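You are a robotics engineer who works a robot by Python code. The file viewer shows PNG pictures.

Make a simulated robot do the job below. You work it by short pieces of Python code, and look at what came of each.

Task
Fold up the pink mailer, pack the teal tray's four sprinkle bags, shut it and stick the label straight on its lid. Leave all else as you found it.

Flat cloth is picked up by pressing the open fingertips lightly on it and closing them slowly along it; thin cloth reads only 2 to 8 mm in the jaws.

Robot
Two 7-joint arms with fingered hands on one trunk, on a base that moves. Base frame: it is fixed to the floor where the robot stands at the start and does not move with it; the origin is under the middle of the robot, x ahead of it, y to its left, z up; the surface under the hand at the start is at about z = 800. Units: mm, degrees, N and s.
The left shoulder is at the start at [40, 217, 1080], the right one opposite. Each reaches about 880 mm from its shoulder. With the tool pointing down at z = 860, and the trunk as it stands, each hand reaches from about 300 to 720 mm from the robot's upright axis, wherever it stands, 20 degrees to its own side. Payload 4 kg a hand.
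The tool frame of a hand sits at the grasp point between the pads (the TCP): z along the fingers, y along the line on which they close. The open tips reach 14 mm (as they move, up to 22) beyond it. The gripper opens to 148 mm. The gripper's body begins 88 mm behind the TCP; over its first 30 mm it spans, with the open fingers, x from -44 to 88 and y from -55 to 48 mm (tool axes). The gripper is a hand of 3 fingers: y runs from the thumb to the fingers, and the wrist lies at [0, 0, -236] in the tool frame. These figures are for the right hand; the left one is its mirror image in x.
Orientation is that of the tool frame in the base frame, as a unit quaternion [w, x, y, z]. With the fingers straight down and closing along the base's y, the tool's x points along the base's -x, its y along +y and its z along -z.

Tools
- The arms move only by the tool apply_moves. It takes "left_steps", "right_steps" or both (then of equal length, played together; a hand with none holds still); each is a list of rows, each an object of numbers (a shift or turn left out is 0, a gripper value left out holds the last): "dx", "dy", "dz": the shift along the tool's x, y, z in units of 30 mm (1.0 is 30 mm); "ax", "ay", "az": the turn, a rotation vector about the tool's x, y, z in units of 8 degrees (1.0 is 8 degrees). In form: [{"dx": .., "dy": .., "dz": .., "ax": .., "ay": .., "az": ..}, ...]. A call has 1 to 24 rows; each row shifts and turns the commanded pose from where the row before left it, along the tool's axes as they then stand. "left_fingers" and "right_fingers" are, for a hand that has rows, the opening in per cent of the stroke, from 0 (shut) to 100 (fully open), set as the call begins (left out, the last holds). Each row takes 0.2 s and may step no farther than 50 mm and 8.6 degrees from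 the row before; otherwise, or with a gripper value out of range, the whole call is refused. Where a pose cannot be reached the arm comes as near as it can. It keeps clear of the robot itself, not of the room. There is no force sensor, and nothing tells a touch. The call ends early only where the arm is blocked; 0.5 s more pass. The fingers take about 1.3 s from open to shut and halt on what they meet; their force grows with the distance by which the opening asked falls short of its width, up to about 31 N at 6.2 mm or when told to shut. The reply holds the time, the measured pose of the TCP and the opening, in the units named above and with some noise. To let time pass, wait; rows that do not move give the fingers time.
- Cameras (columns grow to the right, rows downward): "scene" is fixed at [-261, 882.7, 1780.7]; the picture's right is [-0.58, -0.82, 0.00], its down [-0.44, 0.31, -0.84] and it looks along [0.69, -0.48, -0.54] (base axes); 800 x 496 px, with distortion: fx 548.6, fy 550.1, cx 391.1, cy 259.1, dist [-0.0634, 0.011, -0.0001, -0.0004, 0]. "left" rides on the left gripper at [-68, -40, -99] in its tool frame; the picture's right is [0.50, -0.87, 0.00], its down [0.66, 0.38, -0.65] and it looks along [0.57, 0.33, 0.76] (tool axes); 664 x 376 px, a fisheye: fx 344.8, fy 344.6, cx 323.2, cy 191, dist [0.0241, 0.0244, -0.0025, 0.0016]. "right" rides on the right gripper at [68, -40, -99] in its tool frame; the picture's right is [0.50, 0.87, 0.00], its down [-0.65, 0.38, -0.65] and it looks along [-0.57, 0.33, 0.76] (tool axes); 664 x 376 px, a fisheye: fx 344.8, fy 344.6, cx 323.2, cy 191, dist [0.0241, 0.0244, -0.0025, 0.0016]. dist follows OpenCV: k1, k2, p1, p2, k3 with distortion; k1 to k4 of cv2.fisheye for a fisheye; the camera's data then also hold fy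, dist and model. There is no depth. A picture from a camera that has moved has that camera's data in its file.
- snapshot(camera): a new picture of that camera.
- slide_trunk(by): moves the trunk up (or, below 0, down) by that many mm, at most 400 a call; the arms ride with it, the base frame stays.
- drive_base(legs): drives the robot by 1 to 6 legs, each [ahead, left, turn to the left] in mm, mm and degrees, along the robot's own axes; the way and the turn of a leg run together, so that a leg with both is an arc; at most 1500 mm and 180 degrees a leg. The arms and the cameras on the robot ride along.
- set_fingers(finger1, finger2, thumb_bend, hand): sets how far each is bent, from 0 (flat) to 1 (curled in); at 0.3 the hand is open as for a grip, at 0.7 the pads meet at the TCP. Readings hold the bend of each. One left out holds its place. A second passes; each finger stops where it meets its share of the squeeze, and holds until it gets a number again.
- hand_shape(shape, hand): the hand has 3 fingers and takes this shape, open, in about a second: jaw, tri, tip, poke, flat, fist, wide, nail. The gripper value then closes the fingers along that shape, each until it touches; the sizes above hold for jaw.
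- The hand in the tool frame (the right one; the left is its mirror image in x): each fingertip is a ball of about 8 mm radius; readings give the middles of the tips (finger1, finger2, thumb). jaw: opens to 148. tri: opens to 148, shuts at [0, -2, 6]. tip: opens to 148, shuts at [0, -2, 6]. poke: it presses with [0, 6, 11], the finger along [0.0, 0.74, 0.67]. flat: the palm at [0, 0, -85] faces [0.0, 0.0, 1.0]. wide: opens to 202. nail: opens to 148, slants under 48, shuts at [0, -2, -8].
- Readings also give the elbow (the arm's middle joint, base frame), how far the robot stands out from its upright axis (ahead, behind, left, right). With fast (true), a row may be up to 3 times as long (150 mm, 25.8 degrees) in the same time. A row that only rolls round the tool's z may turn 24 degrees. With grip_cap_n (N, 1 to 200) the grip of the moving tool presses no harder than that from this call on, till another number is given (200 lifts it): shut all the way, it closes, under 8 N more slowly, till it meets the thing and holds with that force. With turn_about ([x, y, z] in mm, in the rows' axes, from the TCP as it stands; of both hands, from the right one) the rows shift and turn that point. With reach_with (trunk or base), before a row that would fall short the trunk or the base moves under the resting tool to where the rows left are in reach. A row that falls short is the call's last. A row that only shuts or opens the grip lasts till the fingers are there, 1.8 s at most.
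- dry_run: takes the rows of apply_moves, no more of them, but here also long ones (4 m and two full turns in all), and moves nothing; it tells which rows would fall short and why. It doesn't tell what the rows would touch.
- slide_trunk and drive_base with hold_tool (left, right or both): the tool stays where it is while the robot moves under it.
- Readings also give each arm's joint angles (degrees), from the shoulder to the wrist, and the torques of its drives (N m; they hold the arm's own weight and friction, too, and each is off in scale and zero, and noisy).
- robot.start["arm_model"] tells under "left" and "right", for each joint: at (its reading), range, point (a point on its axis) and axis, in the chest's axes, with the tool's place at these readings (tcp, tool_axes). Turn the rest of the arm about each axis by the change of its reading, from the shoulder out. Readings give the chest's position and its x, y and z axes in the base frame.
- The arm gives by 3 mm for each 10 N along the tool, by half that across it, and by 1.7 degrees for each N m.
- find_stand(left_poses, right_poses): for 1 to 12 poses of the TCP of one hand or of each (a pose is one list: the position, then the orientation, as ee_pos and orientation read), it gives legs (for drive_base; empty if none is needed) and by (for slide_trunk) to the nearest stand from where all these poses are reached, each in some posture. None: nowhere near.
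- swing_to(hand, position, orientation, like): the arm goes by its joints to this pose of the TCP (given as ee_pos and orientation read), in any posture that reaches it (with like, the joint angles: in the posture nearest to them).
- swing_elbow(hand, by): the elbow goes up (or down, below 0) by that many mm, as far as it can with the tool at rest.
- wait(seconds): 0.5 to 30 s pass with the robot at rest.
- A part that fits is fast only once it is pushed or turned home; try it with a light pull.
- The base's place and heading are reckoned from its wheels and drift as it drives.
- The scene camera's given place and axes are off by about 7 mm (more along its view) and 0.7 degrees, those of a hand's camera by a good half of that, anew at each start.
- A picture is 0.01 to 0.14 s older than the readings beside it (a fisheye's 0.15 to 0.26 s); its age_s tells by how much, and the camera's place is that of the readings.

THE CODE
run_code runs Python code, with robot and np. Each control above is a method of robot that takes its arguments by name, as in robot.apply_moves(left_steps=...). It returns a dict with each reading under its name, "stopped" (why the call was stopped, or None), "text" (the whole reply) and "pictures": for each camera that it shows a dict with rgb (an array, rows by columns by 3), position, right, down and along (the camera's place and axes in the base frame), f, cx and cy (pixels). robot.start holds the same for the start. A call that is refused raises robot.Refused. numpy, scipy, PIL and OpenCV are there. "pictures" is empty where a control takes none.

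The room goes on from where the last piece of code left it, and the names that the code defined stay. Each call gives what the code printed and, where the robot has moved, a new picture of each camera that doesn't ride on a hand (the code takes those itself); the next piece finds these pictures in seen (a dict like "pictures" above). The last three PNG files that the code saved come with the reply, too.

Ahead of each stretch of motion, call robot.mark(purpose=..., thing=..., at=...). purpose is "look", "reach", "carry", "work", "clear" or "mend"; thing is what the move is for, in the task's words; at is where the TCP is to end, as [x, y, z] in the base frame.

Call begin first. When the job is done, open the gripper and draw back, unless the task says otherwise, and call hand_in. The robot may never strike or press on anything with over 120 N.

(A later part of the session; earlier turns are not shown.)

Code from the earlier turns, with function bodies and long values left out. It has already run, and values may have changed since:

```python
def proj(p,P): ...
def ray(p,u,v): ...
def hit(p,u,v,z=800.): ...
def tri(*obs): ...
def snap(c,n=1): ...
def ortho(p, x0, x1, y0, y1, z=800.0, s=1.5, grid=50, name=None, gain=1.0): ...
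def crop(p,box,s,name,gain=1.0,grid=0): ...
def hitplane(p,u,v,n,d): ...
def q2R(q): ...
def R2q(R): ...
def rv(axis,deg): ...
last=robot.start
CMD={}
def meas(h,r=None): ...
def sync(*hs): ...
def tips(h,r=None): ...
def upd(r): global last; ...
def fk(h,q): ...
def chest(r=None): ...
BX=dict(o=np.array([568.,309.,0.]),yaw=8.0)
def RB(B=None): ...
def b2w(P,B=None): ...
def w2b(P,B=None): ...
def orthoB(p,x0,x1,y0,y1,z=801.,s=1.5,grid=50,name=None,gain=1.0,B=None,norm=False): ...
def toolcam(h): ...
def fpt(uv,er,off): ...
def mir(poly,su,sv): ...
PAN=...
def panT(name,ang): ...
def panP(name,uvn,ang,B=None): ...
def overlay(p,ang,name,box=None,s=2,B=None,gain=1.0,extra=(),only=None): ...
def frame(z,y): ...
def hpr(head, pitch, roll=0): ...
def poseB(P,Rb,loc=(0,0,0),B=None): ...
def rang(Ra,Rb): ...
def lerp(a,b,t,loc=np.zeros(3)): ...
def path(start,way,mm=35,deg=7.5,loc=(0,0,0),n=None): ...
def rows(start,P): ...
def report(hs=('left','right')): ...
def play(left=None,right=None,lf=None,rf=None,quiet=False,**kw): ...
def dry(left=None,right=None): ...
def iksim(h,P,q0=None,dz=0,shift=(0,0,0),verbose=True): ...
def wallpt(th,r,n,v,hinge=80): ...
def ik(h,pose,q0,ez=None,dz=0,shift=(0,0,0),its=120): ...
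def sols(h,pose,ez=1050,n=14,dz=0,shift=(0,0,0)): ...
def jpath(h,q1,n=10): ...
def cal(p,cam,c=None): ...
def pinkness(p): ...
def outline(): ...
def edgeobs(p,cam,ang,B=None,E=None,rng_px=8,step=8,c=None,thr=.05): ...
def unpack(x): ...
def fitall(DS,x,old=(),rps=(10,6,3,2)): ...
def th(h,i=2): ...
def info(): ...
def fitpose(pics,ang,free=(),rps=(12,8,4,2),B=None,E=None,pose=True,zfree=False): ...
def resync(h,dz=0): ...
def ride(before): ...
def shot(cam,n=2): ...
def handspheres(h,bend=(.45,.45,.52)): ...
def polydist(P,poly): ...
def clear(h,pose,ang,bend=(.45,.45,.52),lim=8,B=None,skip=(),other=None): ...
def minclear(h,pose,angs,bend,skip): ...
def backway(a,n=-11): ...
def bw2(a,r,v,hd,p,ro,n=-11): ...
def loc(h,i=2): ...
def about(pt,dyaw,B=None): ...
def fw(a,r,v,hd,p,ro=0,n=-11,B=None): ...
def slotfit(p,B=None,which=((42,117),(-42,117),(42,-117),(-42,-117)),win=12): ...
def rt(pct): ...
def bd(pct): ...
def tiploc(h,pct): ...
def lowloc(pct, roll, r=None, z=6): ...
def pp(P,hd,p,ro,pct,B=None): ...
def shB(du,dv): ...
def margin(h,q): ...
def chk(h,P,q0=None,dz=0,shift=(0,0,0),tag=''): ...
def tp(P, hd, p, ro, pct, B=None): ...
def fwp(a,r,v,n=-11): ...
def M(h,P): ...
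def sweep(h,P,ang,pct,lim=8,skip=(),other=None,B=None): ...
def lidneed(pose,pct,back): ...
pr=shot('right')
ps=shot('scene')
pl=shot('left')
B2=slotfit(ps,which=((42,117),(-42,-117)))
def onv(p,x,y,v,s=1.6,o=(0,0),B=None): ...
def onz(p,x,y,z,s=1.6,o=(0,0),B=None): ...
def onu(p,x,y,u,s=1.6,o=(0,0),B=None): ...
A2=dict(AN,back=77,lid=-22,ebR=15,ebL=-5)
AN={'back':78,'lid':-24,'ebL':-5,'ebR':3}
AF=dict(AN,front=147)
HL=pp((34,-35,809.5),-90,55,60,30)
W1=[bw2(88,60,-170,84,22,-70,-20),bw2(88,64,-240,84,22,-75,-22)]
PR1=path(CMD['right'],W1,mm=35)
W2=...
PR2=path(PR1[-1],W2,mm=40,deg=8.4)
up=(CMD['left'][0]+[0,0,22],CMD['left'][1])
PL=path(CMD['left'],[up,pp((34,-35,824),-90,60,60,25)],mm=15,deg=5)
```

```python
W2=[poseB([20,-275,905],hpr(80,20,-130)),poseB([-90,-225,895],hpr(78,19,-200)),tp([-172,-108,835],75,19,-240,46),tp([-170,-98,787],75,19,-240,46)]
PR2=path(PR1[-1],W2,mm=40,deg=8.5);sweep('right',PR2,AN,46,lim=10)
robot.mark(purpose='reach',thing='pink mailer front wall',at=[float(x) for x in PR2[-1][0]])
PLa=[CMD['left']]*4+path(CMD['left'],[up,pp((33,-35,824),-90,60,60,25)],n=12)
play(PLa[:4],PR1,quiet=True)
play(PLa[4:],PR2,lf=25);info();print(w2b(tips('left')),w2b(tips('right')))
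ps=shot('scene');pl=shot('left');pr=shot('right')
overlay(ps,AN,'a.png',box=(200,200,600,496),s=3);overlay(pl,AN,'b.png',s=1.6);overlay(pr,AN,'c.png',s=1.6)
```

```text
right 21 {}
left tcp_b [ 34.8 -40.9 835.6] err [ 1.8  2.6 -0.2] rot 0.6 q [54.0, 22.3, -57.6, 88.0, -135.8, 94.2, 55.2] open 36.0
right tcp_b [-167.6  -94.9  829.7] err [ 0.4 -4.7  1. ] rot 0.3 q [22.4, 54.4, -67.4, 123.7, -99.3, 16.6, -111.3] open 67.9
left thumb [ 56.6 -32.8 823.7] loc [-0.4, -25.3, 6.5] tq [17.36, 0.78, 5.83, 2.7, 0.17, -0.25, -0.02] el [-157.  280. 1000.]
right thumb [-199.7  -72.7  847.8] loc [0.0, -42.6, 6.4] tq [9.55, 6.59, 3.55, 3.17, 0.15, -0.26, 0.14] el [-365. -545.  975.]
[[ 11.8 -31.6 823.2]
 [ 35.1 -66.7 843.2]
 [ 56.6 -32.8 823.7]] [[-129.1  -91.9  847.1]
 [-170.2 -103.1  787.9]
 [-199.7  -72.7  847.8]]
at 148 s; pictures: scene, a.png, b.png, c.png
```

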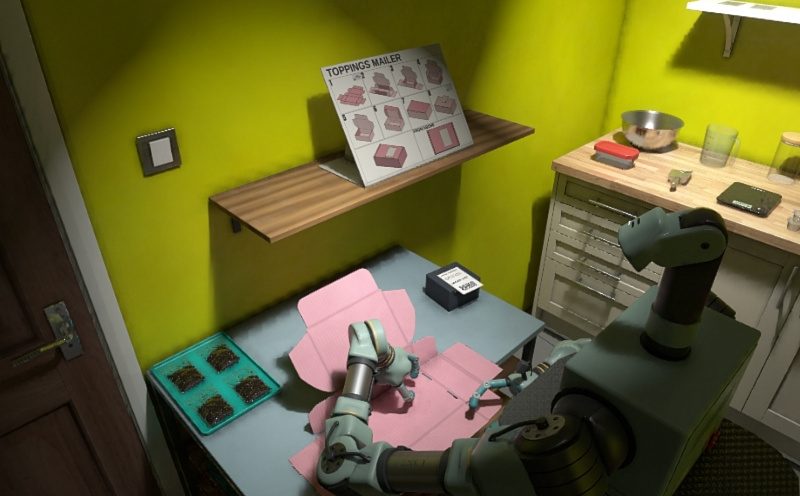

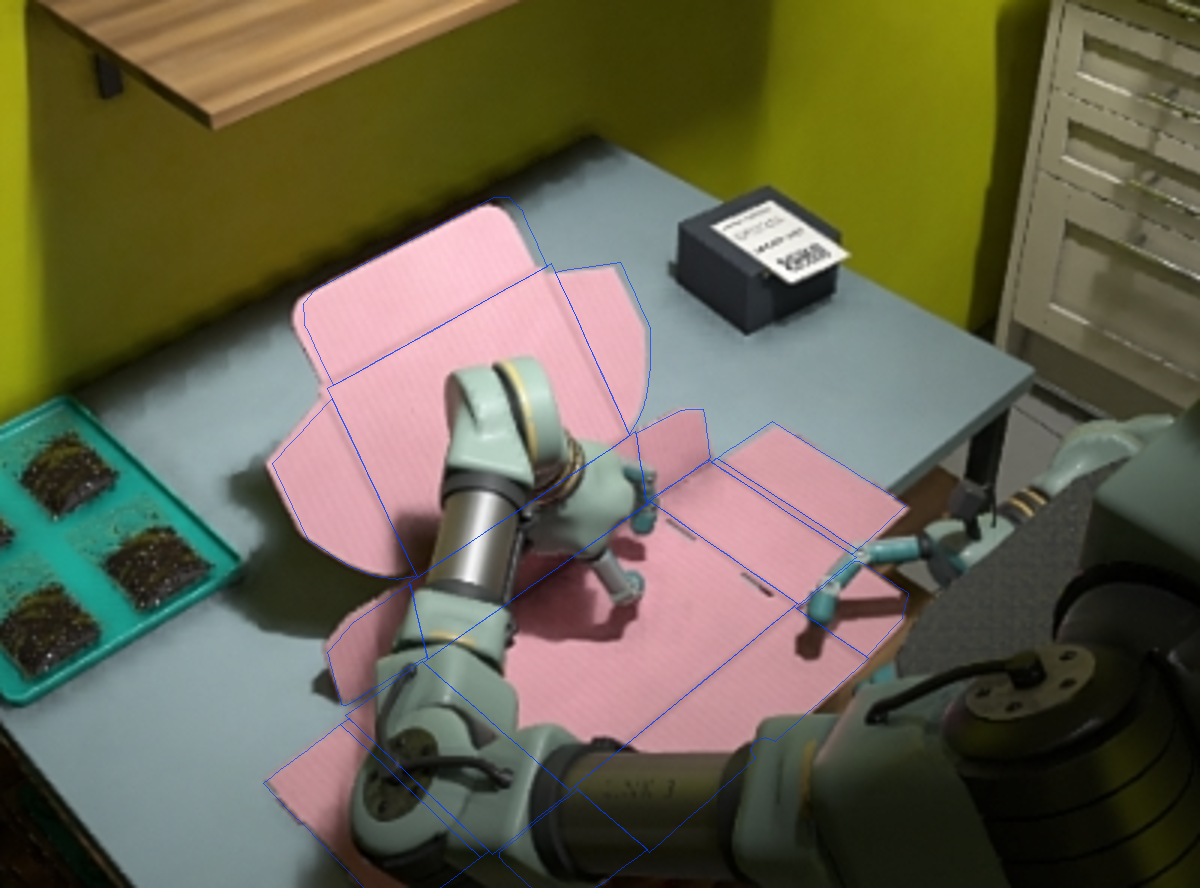

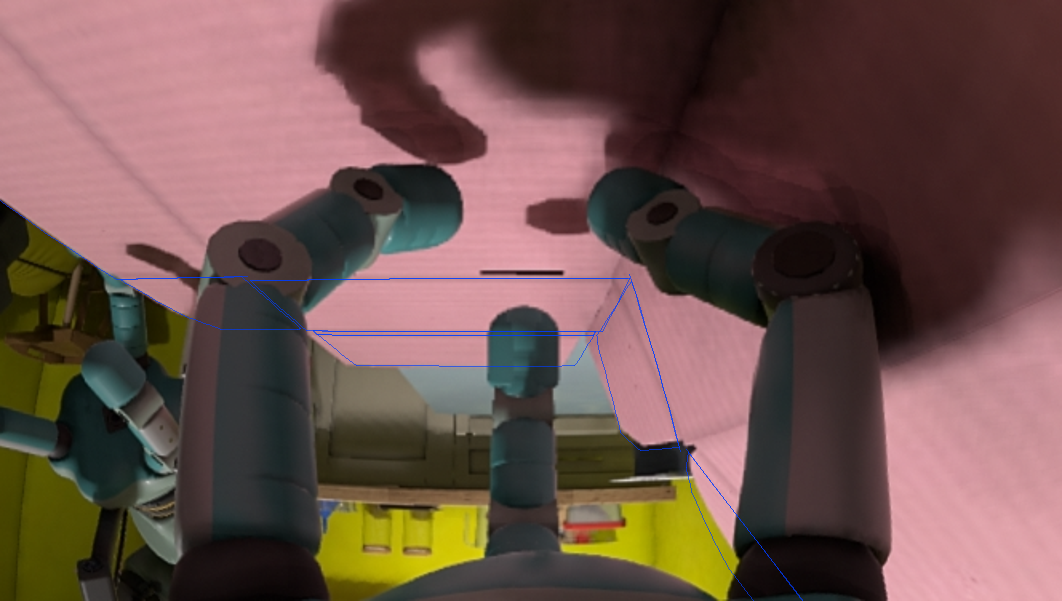

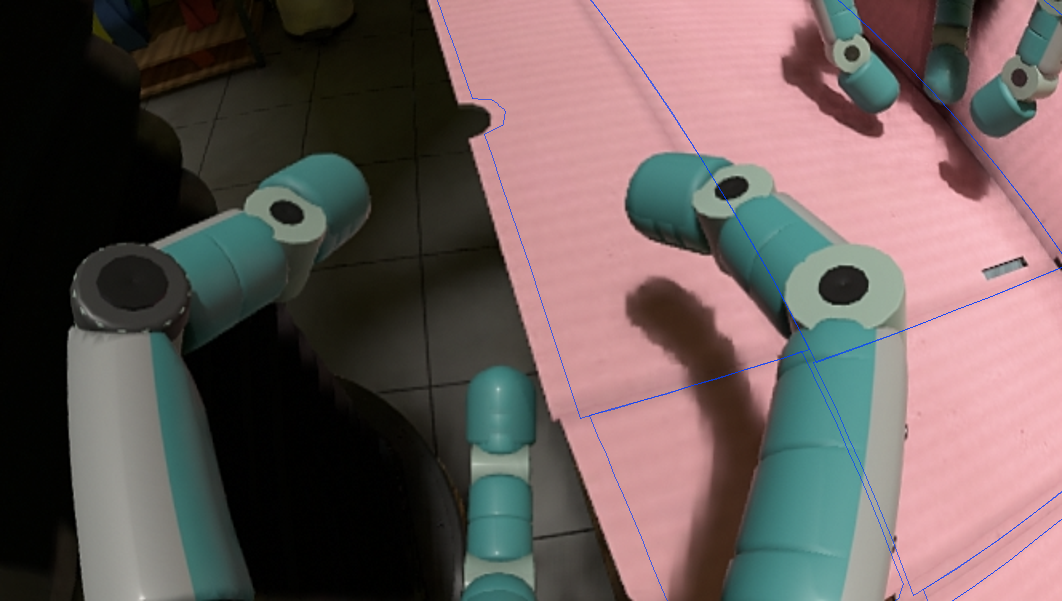

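```python
print(onz(pr,553,420,801),onz(pr,465,120,801),onz(pr,490,119,801),onz(pr,985,276,801),onz(pr,1026,262,801),onz(pr,625,600,801))
print(onz(pl,481,272,801),onz(pl,563,273,801))
B2=slotfit(ps,which=((42,-117),(-42,-117)))
print(w2b(B2['o']))
overlay(ps,AN,'a.png',box=(400,320,520,440),s=8)
```

```text
[-160.5 -118.7  801. ] [-158.8   -1.2  801. ] [-149.7   -3.1  801. ] [  15.7 -116.1  801. ] [  47.9 -116.6  801. ] [-156.8 -167.3  801. ]
[  20.5 -117.4  801. ] [  52.8 -118.5  801. ]
slots res [[8.0, 0.5], [-8.0, -0.5]] BT [-122.6   51.3    0. ] yaw 6.1
[-4.3  4.6  0. ]
at 148 s; pictures: a.png
```

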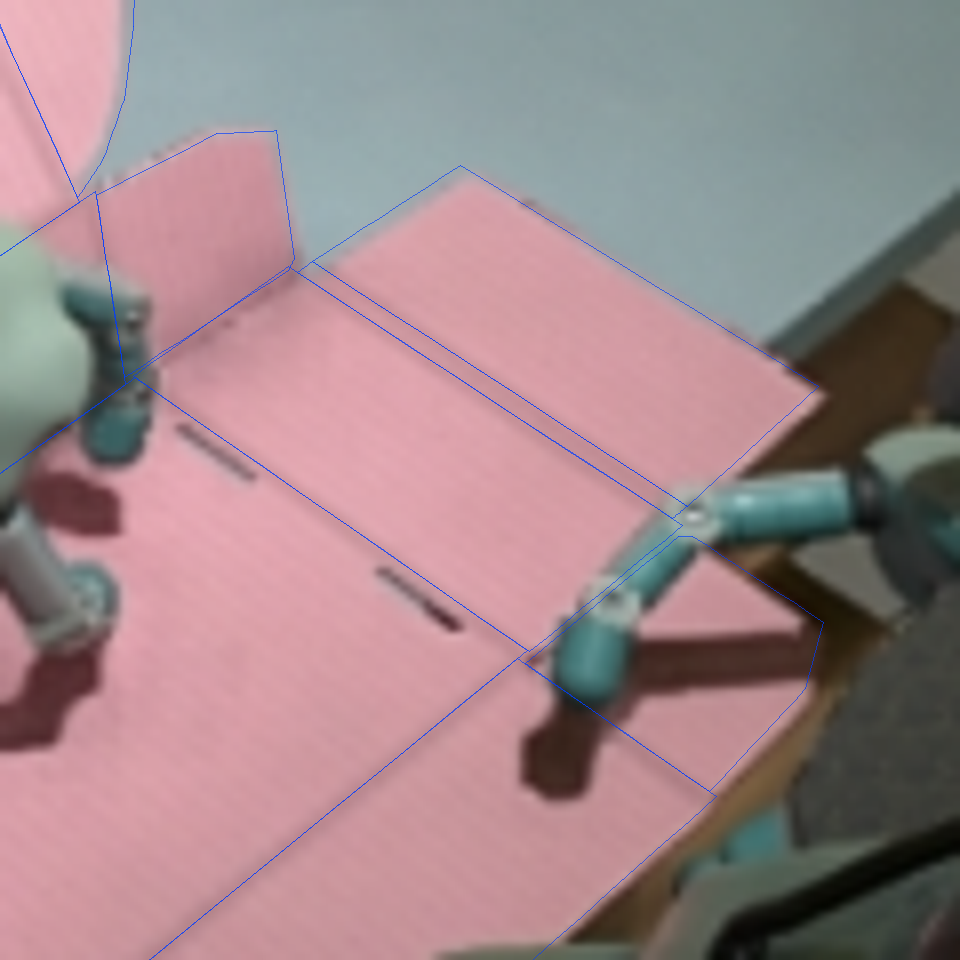

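```python
BX['o']=b2w([-4.5,0,0]);BX['yaw']-=0.4
pc=w2b(tips('left'))[[0,2]].mean(0);print(pc)
dl=RB()@np.array([34-pc[0],0,803.5-pc[2]])
PL=path(CMD['left'],[(CMD['left'][0]+dl,CMD['left'][1])],n=3)
PR=path(CMD['right'],[tp([-162,-94,784],75,19,-240,46),tp([-142,-90,785],75,19,-240,46)],n=3)
robot.mark(purpose='work',thing='pink mailer front wall',at=[float(x) for x in tp(fwp(138,61,-90,-10),80,30,-240,46)[0]])
def fpose(a,r=61,n=-10): return tp(fwp(a,r,-90,n),75+5*a/140,19+11*a/140,-240,46)
PR+=[fpose(a) for a in np.arange(3,100,12)]
play(PL,PR);info()
ps=shot('scene');pl=shot('left');pr=shot('right');A2=dict(AN,front=99)
overlay(ps,A2,'a.png',box=(200,200,600,496),s=3);overlay(pl,A2,'b.png',s=1.6);overlay(pr,A2,'c.png',s=1.6)
```

```text
[ 38.9 -31.9 823.5]
left tcp_b [ 37.1 -41.6 824.7] err [4.2 1.6 8.8] rot 1.5 q [52.6, 22.3, -57.7, 87.9, -136.6, 92.3, 55.3] open 34.8
right tcp_b [-78.7 -77.  903.6] err [-1.1 -0.3  0.6] rot 0.7 q [42.0, 47.9, -63.1, 121.6, -109.5, 41.8, -96.1] open 65.9
left thumb [ 59.  -33.2 813.1] loc [-0.4, -25.3, 6.5] tq [6.72, 1.97, -0.58, 0.08, -0.31, 1.04, 0.02] el [-157.  277.  989.]
right thumb [-111.6  -54.4  920. ] loc [0.0, -42.6, 6.4] tq [16.69, 3.97, 6.7, 2.19, -0.29, -1.59, 0.03] el [-269. -522. 1000.]
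at 151 s; pictures: scene, a.png, b.png, c.png
```

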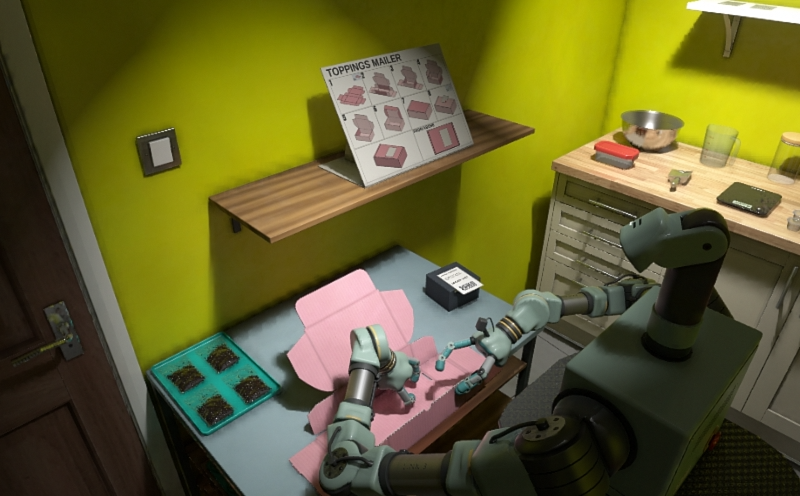

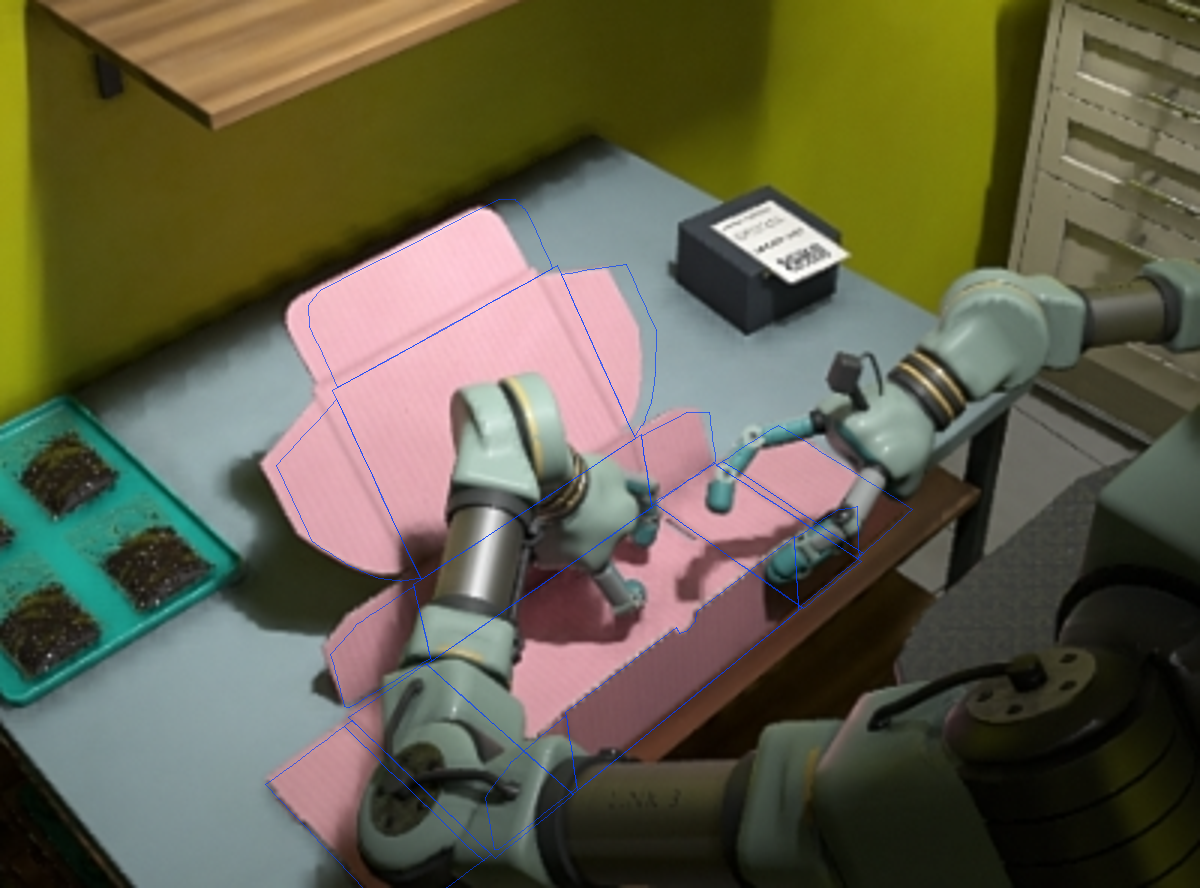

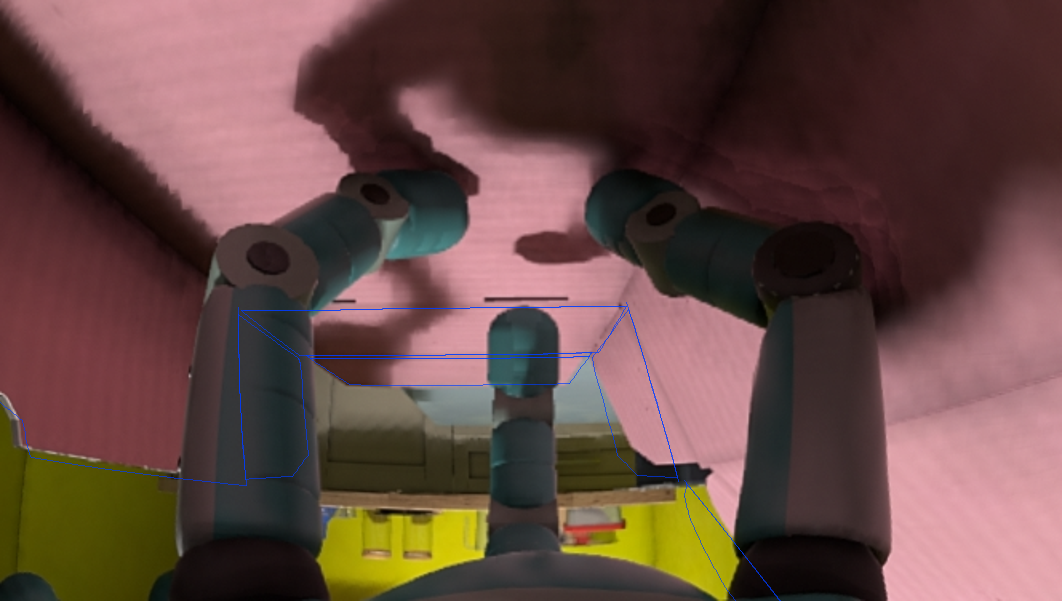

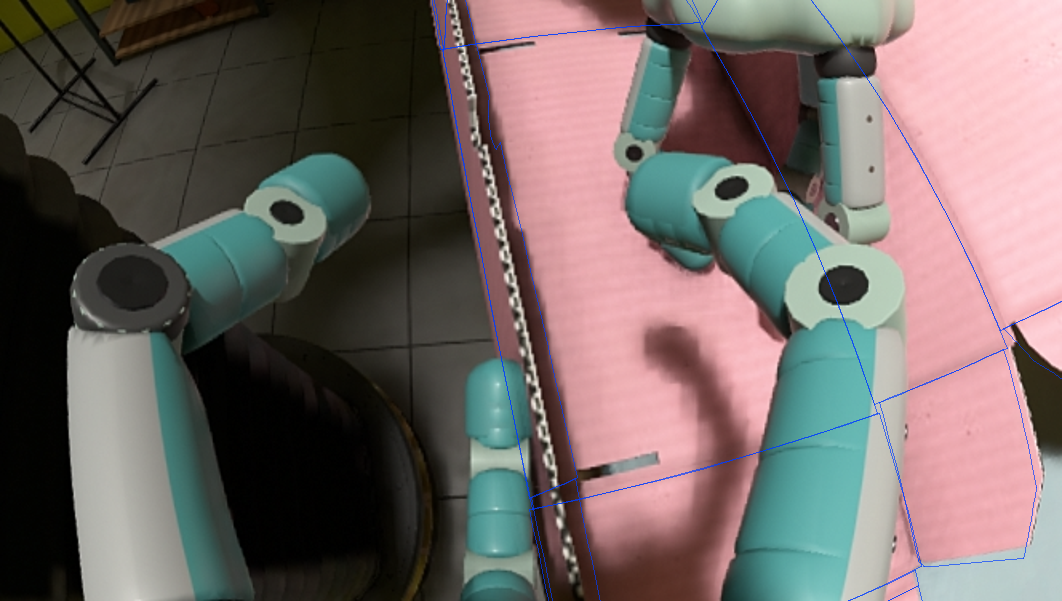

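```python
PR=[fpose(a,60) for a in (110,121,131,140)]
sweep('right',PR,[dict(AN,front=a) for a in (110,121,131,140)],46,lim=8,other=meas('left')+(bd(25),))
play(None,PR);info();print(w2b(tips('right')))
ps=shot('scene');pl=shot('left');pr=shot('right');A2=dict(AN,front=138,back=75)
overlay(ps,A2,'a.png',box=(200,200,600,496),s=3);overlay(pl,A2,'b.png',s=1.6);overlay(pr,A2,'c.png',s=1.6)
```

```text
right 4 {'f21~front': (5, 0), 'f22~front': (0, 0), 'f2T~front': (1, 0), 'f21~efR': (5, 0), 'f22~efR': (4, 3)}
right tcp_b [-39.  -74.5 888.7] err [-1.3 -0.1  2.1] rot 0.7 q [46.7, 43.8, -65.0, 112.2, -104.4, 46.0, -104.3] open 67.0
left thumb [ 60.7 -32.7 813.9] loc [0.3, -26.5, 5.1] tq [7.99, 2.18, -0.66, -0.65, -0.49, 1.13, -0.06] el [-157.  277.  989.]
right thumb [-72.2 -51.8 904.2] loc [0.0, -42.6, 6.4] tq [17.14, 4.24, 5.98, 1.23, -0.55, -1.01, -0.07] el [-240. -504. 1008.]
[[ -0.4 -65.2 903.1]
 [-42.3 -88.5 851.6]
 [-72.2 -51.8 904.2]]
at 153 s; pictures: scene, a.png, b.png, c.png
```

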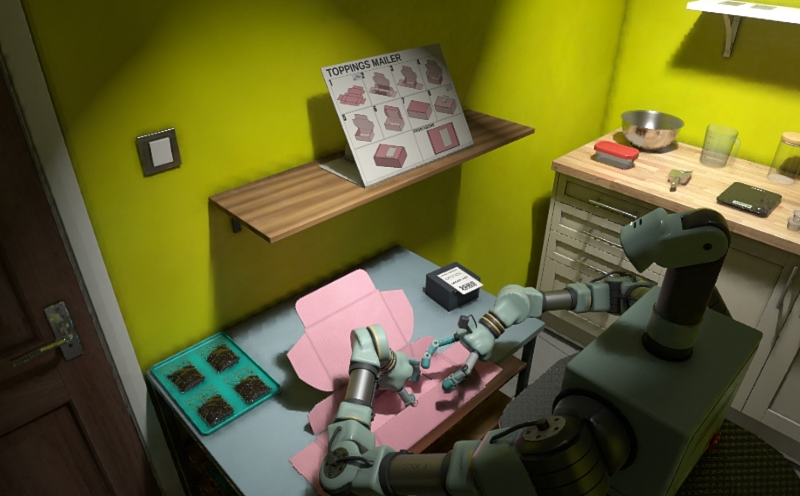

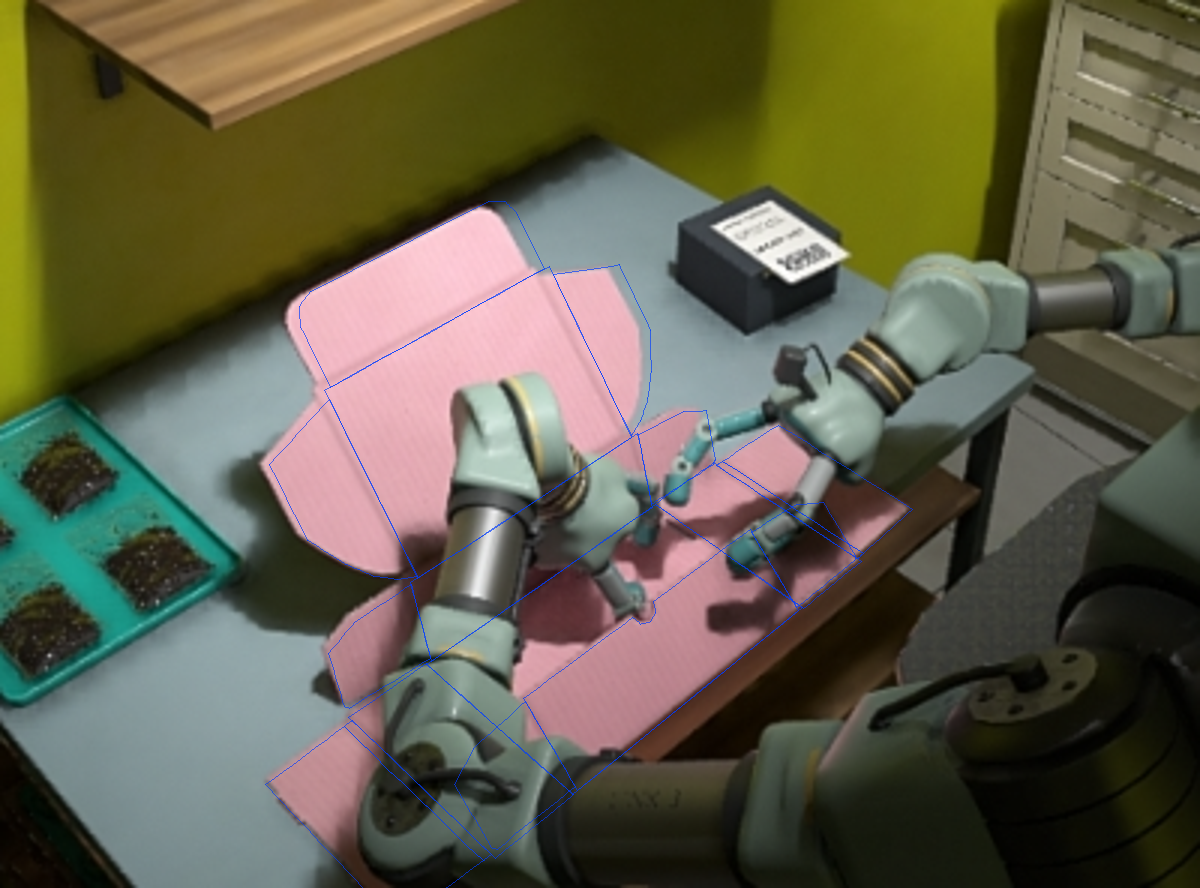

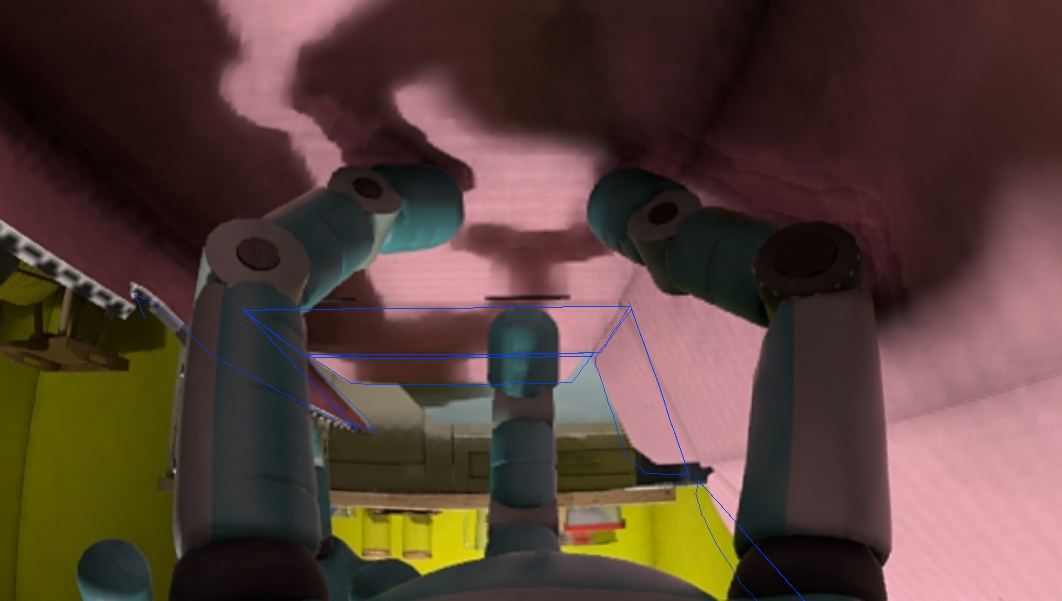

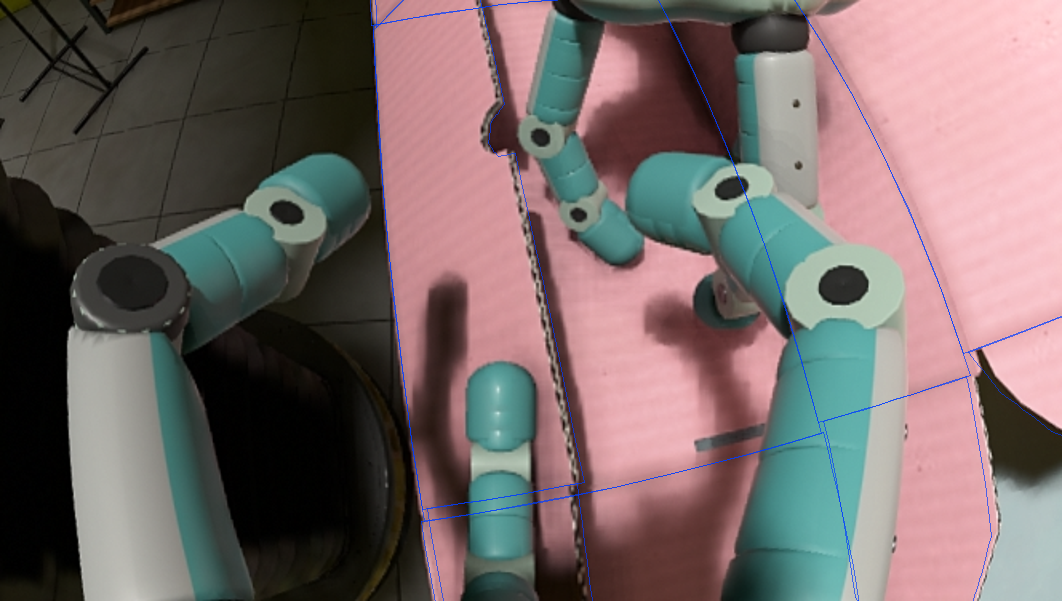

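```python
play(None,[fpose(146,60)]);print(last['right_joint torques'],w2b(tips('right'))[1])
pr=shot('right');overlay(pr,dict(AN,front=144,back=73),'b.png',s=1.6)
upd(robot.wait(seconds=6));print(last['right_joint torques'])
robot.mark(purpose='clear',thing='pink mailer front wall',at=[float(x) for x in fpose(66,60,-12)[0]])
play(None,[fpose(a,60,-11) for a in (132,116,100,84,68)])
ps=shot('scene');pl=shot('left');pr=shot('right');A2=dict(AN,front=80,back=73)
overlay(ps,A2,'a.png',box=(200,200,600,496),s=3);overlay(pr,A2,'c.png',s=1.6)
```

```text
right tcp_b [-37.3 -74.5 886.2] err [-4.2 -0.5  4.1] rot 0.9 q [47.3, 43.3, -65.3, 110.9, -103.6, 46.7, -105.4] open 67.0
[16.34, 4.76, 5.11, 0.06, -1.45, -1.18, -0.22] [-42.7 -89.2 849.3]
[15.46, 5.96, 5.17, -0.92, -1.96, -1.27, -0.24]
right tcp_b [-112.   -80.1  894.3] err [-1.9 -1.7  1. ] rot 0.3 q [35.7, 50.5, -63.2, 126.7, -115.2, 35.6, -91.6] open 68.3
at 161 s; pictures: scene, b.png, a.png, c.png
```

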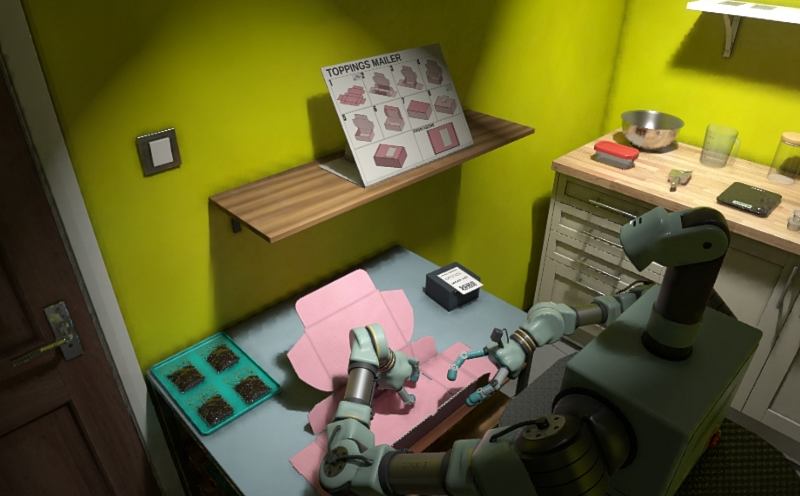

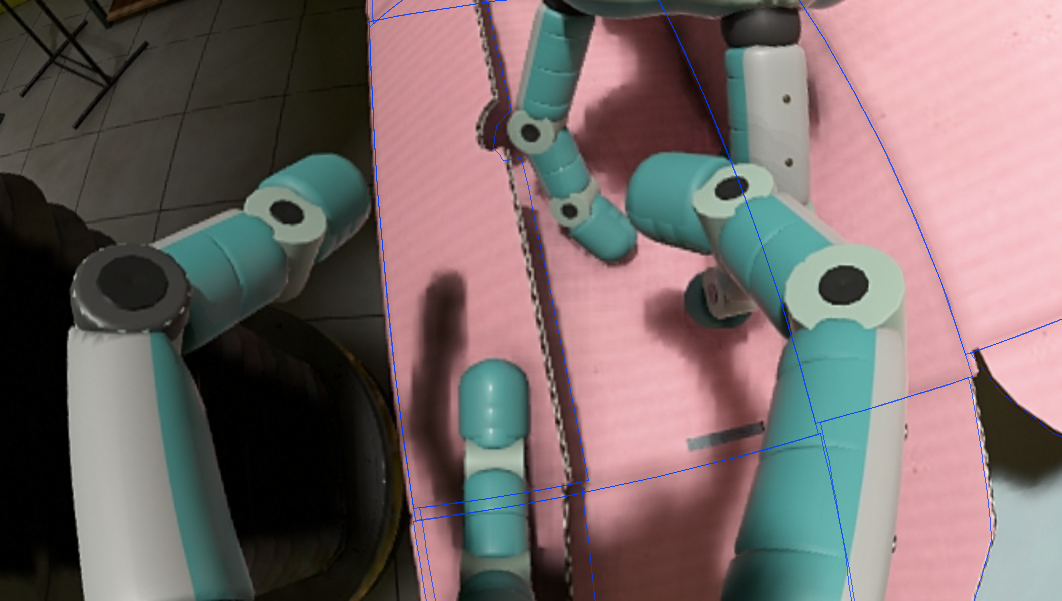

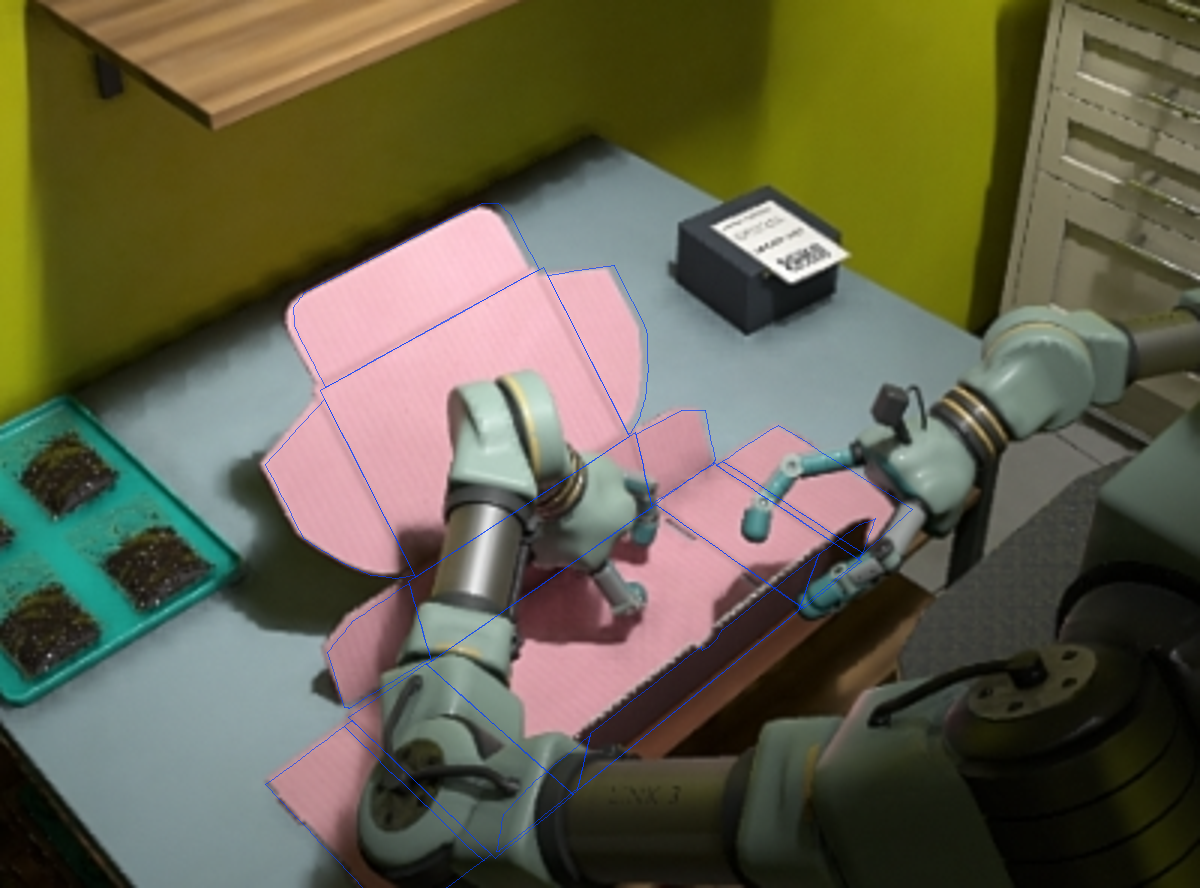

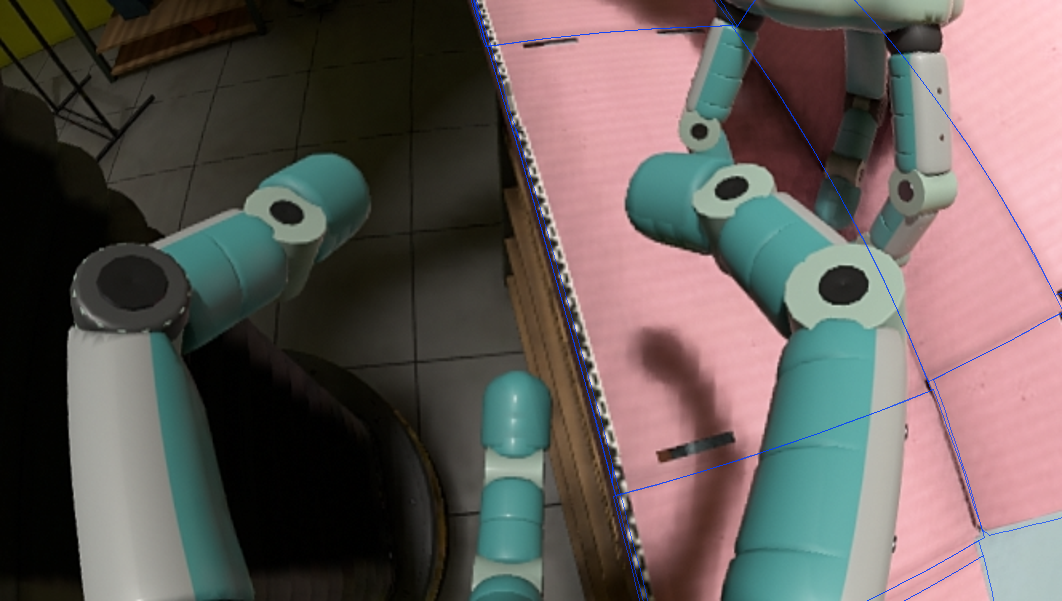

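```python
src='''
def pen(h,pose,ang,pct,names,B=None):
    B=B or BX;N,C,r=handspheres(h,bd(pct));W=w2b(pose[0]+C@pose[1].T,B)-[0,0,B['z']];m=99
    for n in names:
        R,t=panT(n,ang);Lc=(W-t)@R;m=min(m,(np.hypot(polydist(Lc[:,:2],PAN[n][3]),Lc[:,2])-r-1).min())
    return m
def earsim(h,P,pcts,ang,keys,sub=4,start=None,show=True):
    ang=dict(ang);mx={k:ang.get(k,0) for k in keys};r0=dict(mx);out=[];prev=start or P[0];pp_=pcts[0]
    for p,pc in zip(P,pcts):
        for t in np.linspace(0,1,sub+1)[1:]:
            q=lerp(prev,p,t);c=pp_+(pc-pp_)*t
            for k in keys:
                a=ang.get(k,0);a0=a
                while pen(h,q,dict(ang,**{k:a}),c,[k])<0 and a<175:a+=1
                rest=max(r0[k],.55*mx[k])
                while a>rest and pen(h,q,dict(ang,**{k:a-1}),c,[k])>=0:a-=1
                if a-a0>14:print('JUMP',k,a0,a)
                ang[k]=a;mx[k]=max(mx[k],a)
        prev=p;pp_=pc;out.append(dict(ang))
        if show:print(round(pc),w2b(p[0]+p[1]@tiploc(h,pc)[1]).round(),w2b(p[0]+p[1]@tiploc(h,pc)[0]).round(),{k:ang[k] for k in keys},{k:v for k,v in clear(h,p,ang,bd(pc),lim=4).items() if k.split('~')[1] not in keys})
    return out
def fp(h,i,P,hd,p,ro,pct,B=None):
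    s=1 if h=='right' else -1
    return poseB(np.array(P,float)*[1,s,1],hpr(hd*s,p,ro*s),tiploc(h,pct)[i],B)
def pm(h,P,hd,p,ro,pct,B=None):
    s=1 if h=='right' else -1
    return pp(np.array(P,float)*[1,s,1],hd*s,p,ro*s,pct,B)
'''
open('lib5.py','w').write(src);exec(src)
AN={'back':75,'lid':-24,'ebL':-5,'ebR':3,'front':81,'efR':2,'efL':0}
h='right'
W=[(fp(h,1,(-108,-130,848),76,22,-225,70),70),(fp(h,1,(-104,-168,830),70,22,-180,100),100),(fp(h,1,(-64,-168,830),68,22,-180,100),100),(fp(h,1,(-30,-158,830),67,22,-180,100),100),(fp(h,1,(-32,-156,830),84,22,-180,100),100),(pm(h,(12,-165,830),90,22,-180,100),100),(pm(h,(3,-160,830),90,22,-180,75),75),(pm(h,(2,-140,830),90,22,-180,55),55),(pm(h,(2,-115,830),90,22,-180,52),52),(pm(h,(2,-92,830),90,22,-180,52),52),(pm(h,(2,-80,830),90,22,-180,52),52)]
o=earsim(h,[w[0] for w in W],[w[1] for w in W],AN,('efR','ebR'),sub=8,start=CMD['right'])
HL=pp((8,45,809.5),-90,50,60,42)
print(clear('left',HL,AN,bd(42),lim=10),clear('right',W[-1][0],o[-1],bd(52),lim=15,other=HL+(bd(42),)))
```

```text
70 [-108. -130.  848.] [ -30. -121.  916.] {'efR': 2, 'ebR': 3} {}
100 [-104. -168.  830.] [  29. -217.  830.] {'efR': 2, 'ebR': 3} {}
100 [ -64. -168.  830.] [  68. -221.  830.] {'efR': 33, 'ebR': 3} {}
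100 [ -30. -158.  830.] [ 101. -213.  830.] {'efR': 63, 'ebR': 3} {}
100 [ -32. -156.  830.] [ 109. -171.  830.] {'efR': 64, 'ebR': 4} {}
100 [ -59. -165.  830.] [  83. -165.  830.] {'efR': 40, 'ebR': 21} {}
75 [ -52. -160.  830.] [  58. -160.  830.] {'efR': 49, 'ebR': 47} {}
55 [ -40. -140.  830.] [  44. -140.  830.] {'efR': 77, 'ebR': 76} {}
52 [ -38. -115.  830.] [  42. -115.  830.] {'efR': 108, 'ebR': 109} {}
52 [-38. -92. 830.] [ 42. -92. 830.] {'efR': 132, 'ebR': 133} {}
52 [-38. -80. 830.] [ 42. -80. 830.] {'efR': 140, 'ebR': 141} {}
{'f12~floor': 2, 'f1T~floor': 0, 'th2~floor': 2, 'thT~floor': 0, 'f12~table': 4, 'f1T~table': 2, 'th2~table': 4, 'thT~table': 2} {'f21~efR': 11, 'f22~efR': 1, 'f2T~efR': 0, 'f11~ebR': 10, 'f12~ebR': 1, 'f1T~ebR': 0}
at 161 s; pictures: none, as the robot has not moved
```

```python
A=fp('right',1,(-104,-168,830),70,22,-180,100)
PR=path(CMD['right'],[fp('right',1,(-116,-125,845),75,22,-228,90),A],mm=30,deg=7)
pcs=[46]*2+list(np.minimum(100,46+15*np.arange(1,len(PR)-1)))
sweep('right',PR,AN,pcs,lim=10)
up=(CMD['left'][0]+RB()@[-6,4,24],CMD['left'][1])
PL=path(CMD['left'],[up],n=2)+path(up,[pp((8,45,823),-90,50,60,42)],n=len(PR)-2)
sweep('left',PL,AN,42,lim=6);chk('left',PL);chk('right',PR)
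robot.mark(purpose='reach',thing='pink mailer right ears',at=[float(x) for x in A[0]])
play(PL[:2],PR[:2],quiet=True);play(PL[2:],PR[2:],lf=42,rf=100)
pc=w2b(tips('left'))[[0,2]];print(pc,w2b(tips('right')))
ps=shot('scene');pl=shot('left');pr=shot('right')
overlay(ps,AN,'a.png',box=(200,200,600,496),s=3);overlay(pl,AN,'b.png',s=1.6);overlay(pr,AN,'c.png',s=1.6)
```

```text
right 10 {'f22~front': (7, 1), 'f2T~front': (6, 1), 'f22~efR': (7, 1), 'f2T~efR': (8, 1)}
left 10 {'f1T~floor': (3, 0), 'thT~floor': (3, 0), 'th1~back': (1, 0), 'th2~back': (4, 0), 'f1T~table': (6, 0), 'thT~table': (6, 0)}
 left n 10 worst 0.0 marg 40 qend [ 64.  42. -82.  94. -96.  61.  54.] elb [-180.  386. 1069.] minelbz 1025
 right n 10 worst 0.0 marg 19 qend [ 33.  57. -57. 108. -73.  34. -73.] elb [-324. -559. 1011.] minelbz 1000
left tcp_b [  8.8  35.4 840.6] err [0.8 1.5 0.4] rot 0.7 q [44.1, 35.6, -48.1, 96.4, -123.3, 88.2, 47.3] open 60.9
right tcp_b [ -35.6 -183.4  871.8] err [-1.7 -0.3  1.5] rot 0.4 q [28.2, 56.0, -50.4, 109.8, -79.3, 36.5, -69.6] open 147.2
[[-24.2  46.8 822.3]
 [ 42.9  46.5 824.1]] [[  27.6 -217.5  831.6]
 [-105.2 -168.2  831.7]
 [ -23.2 -149.9  945.5]]
at 165 s; pictures: scene, a.png, b.png, c.png
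```

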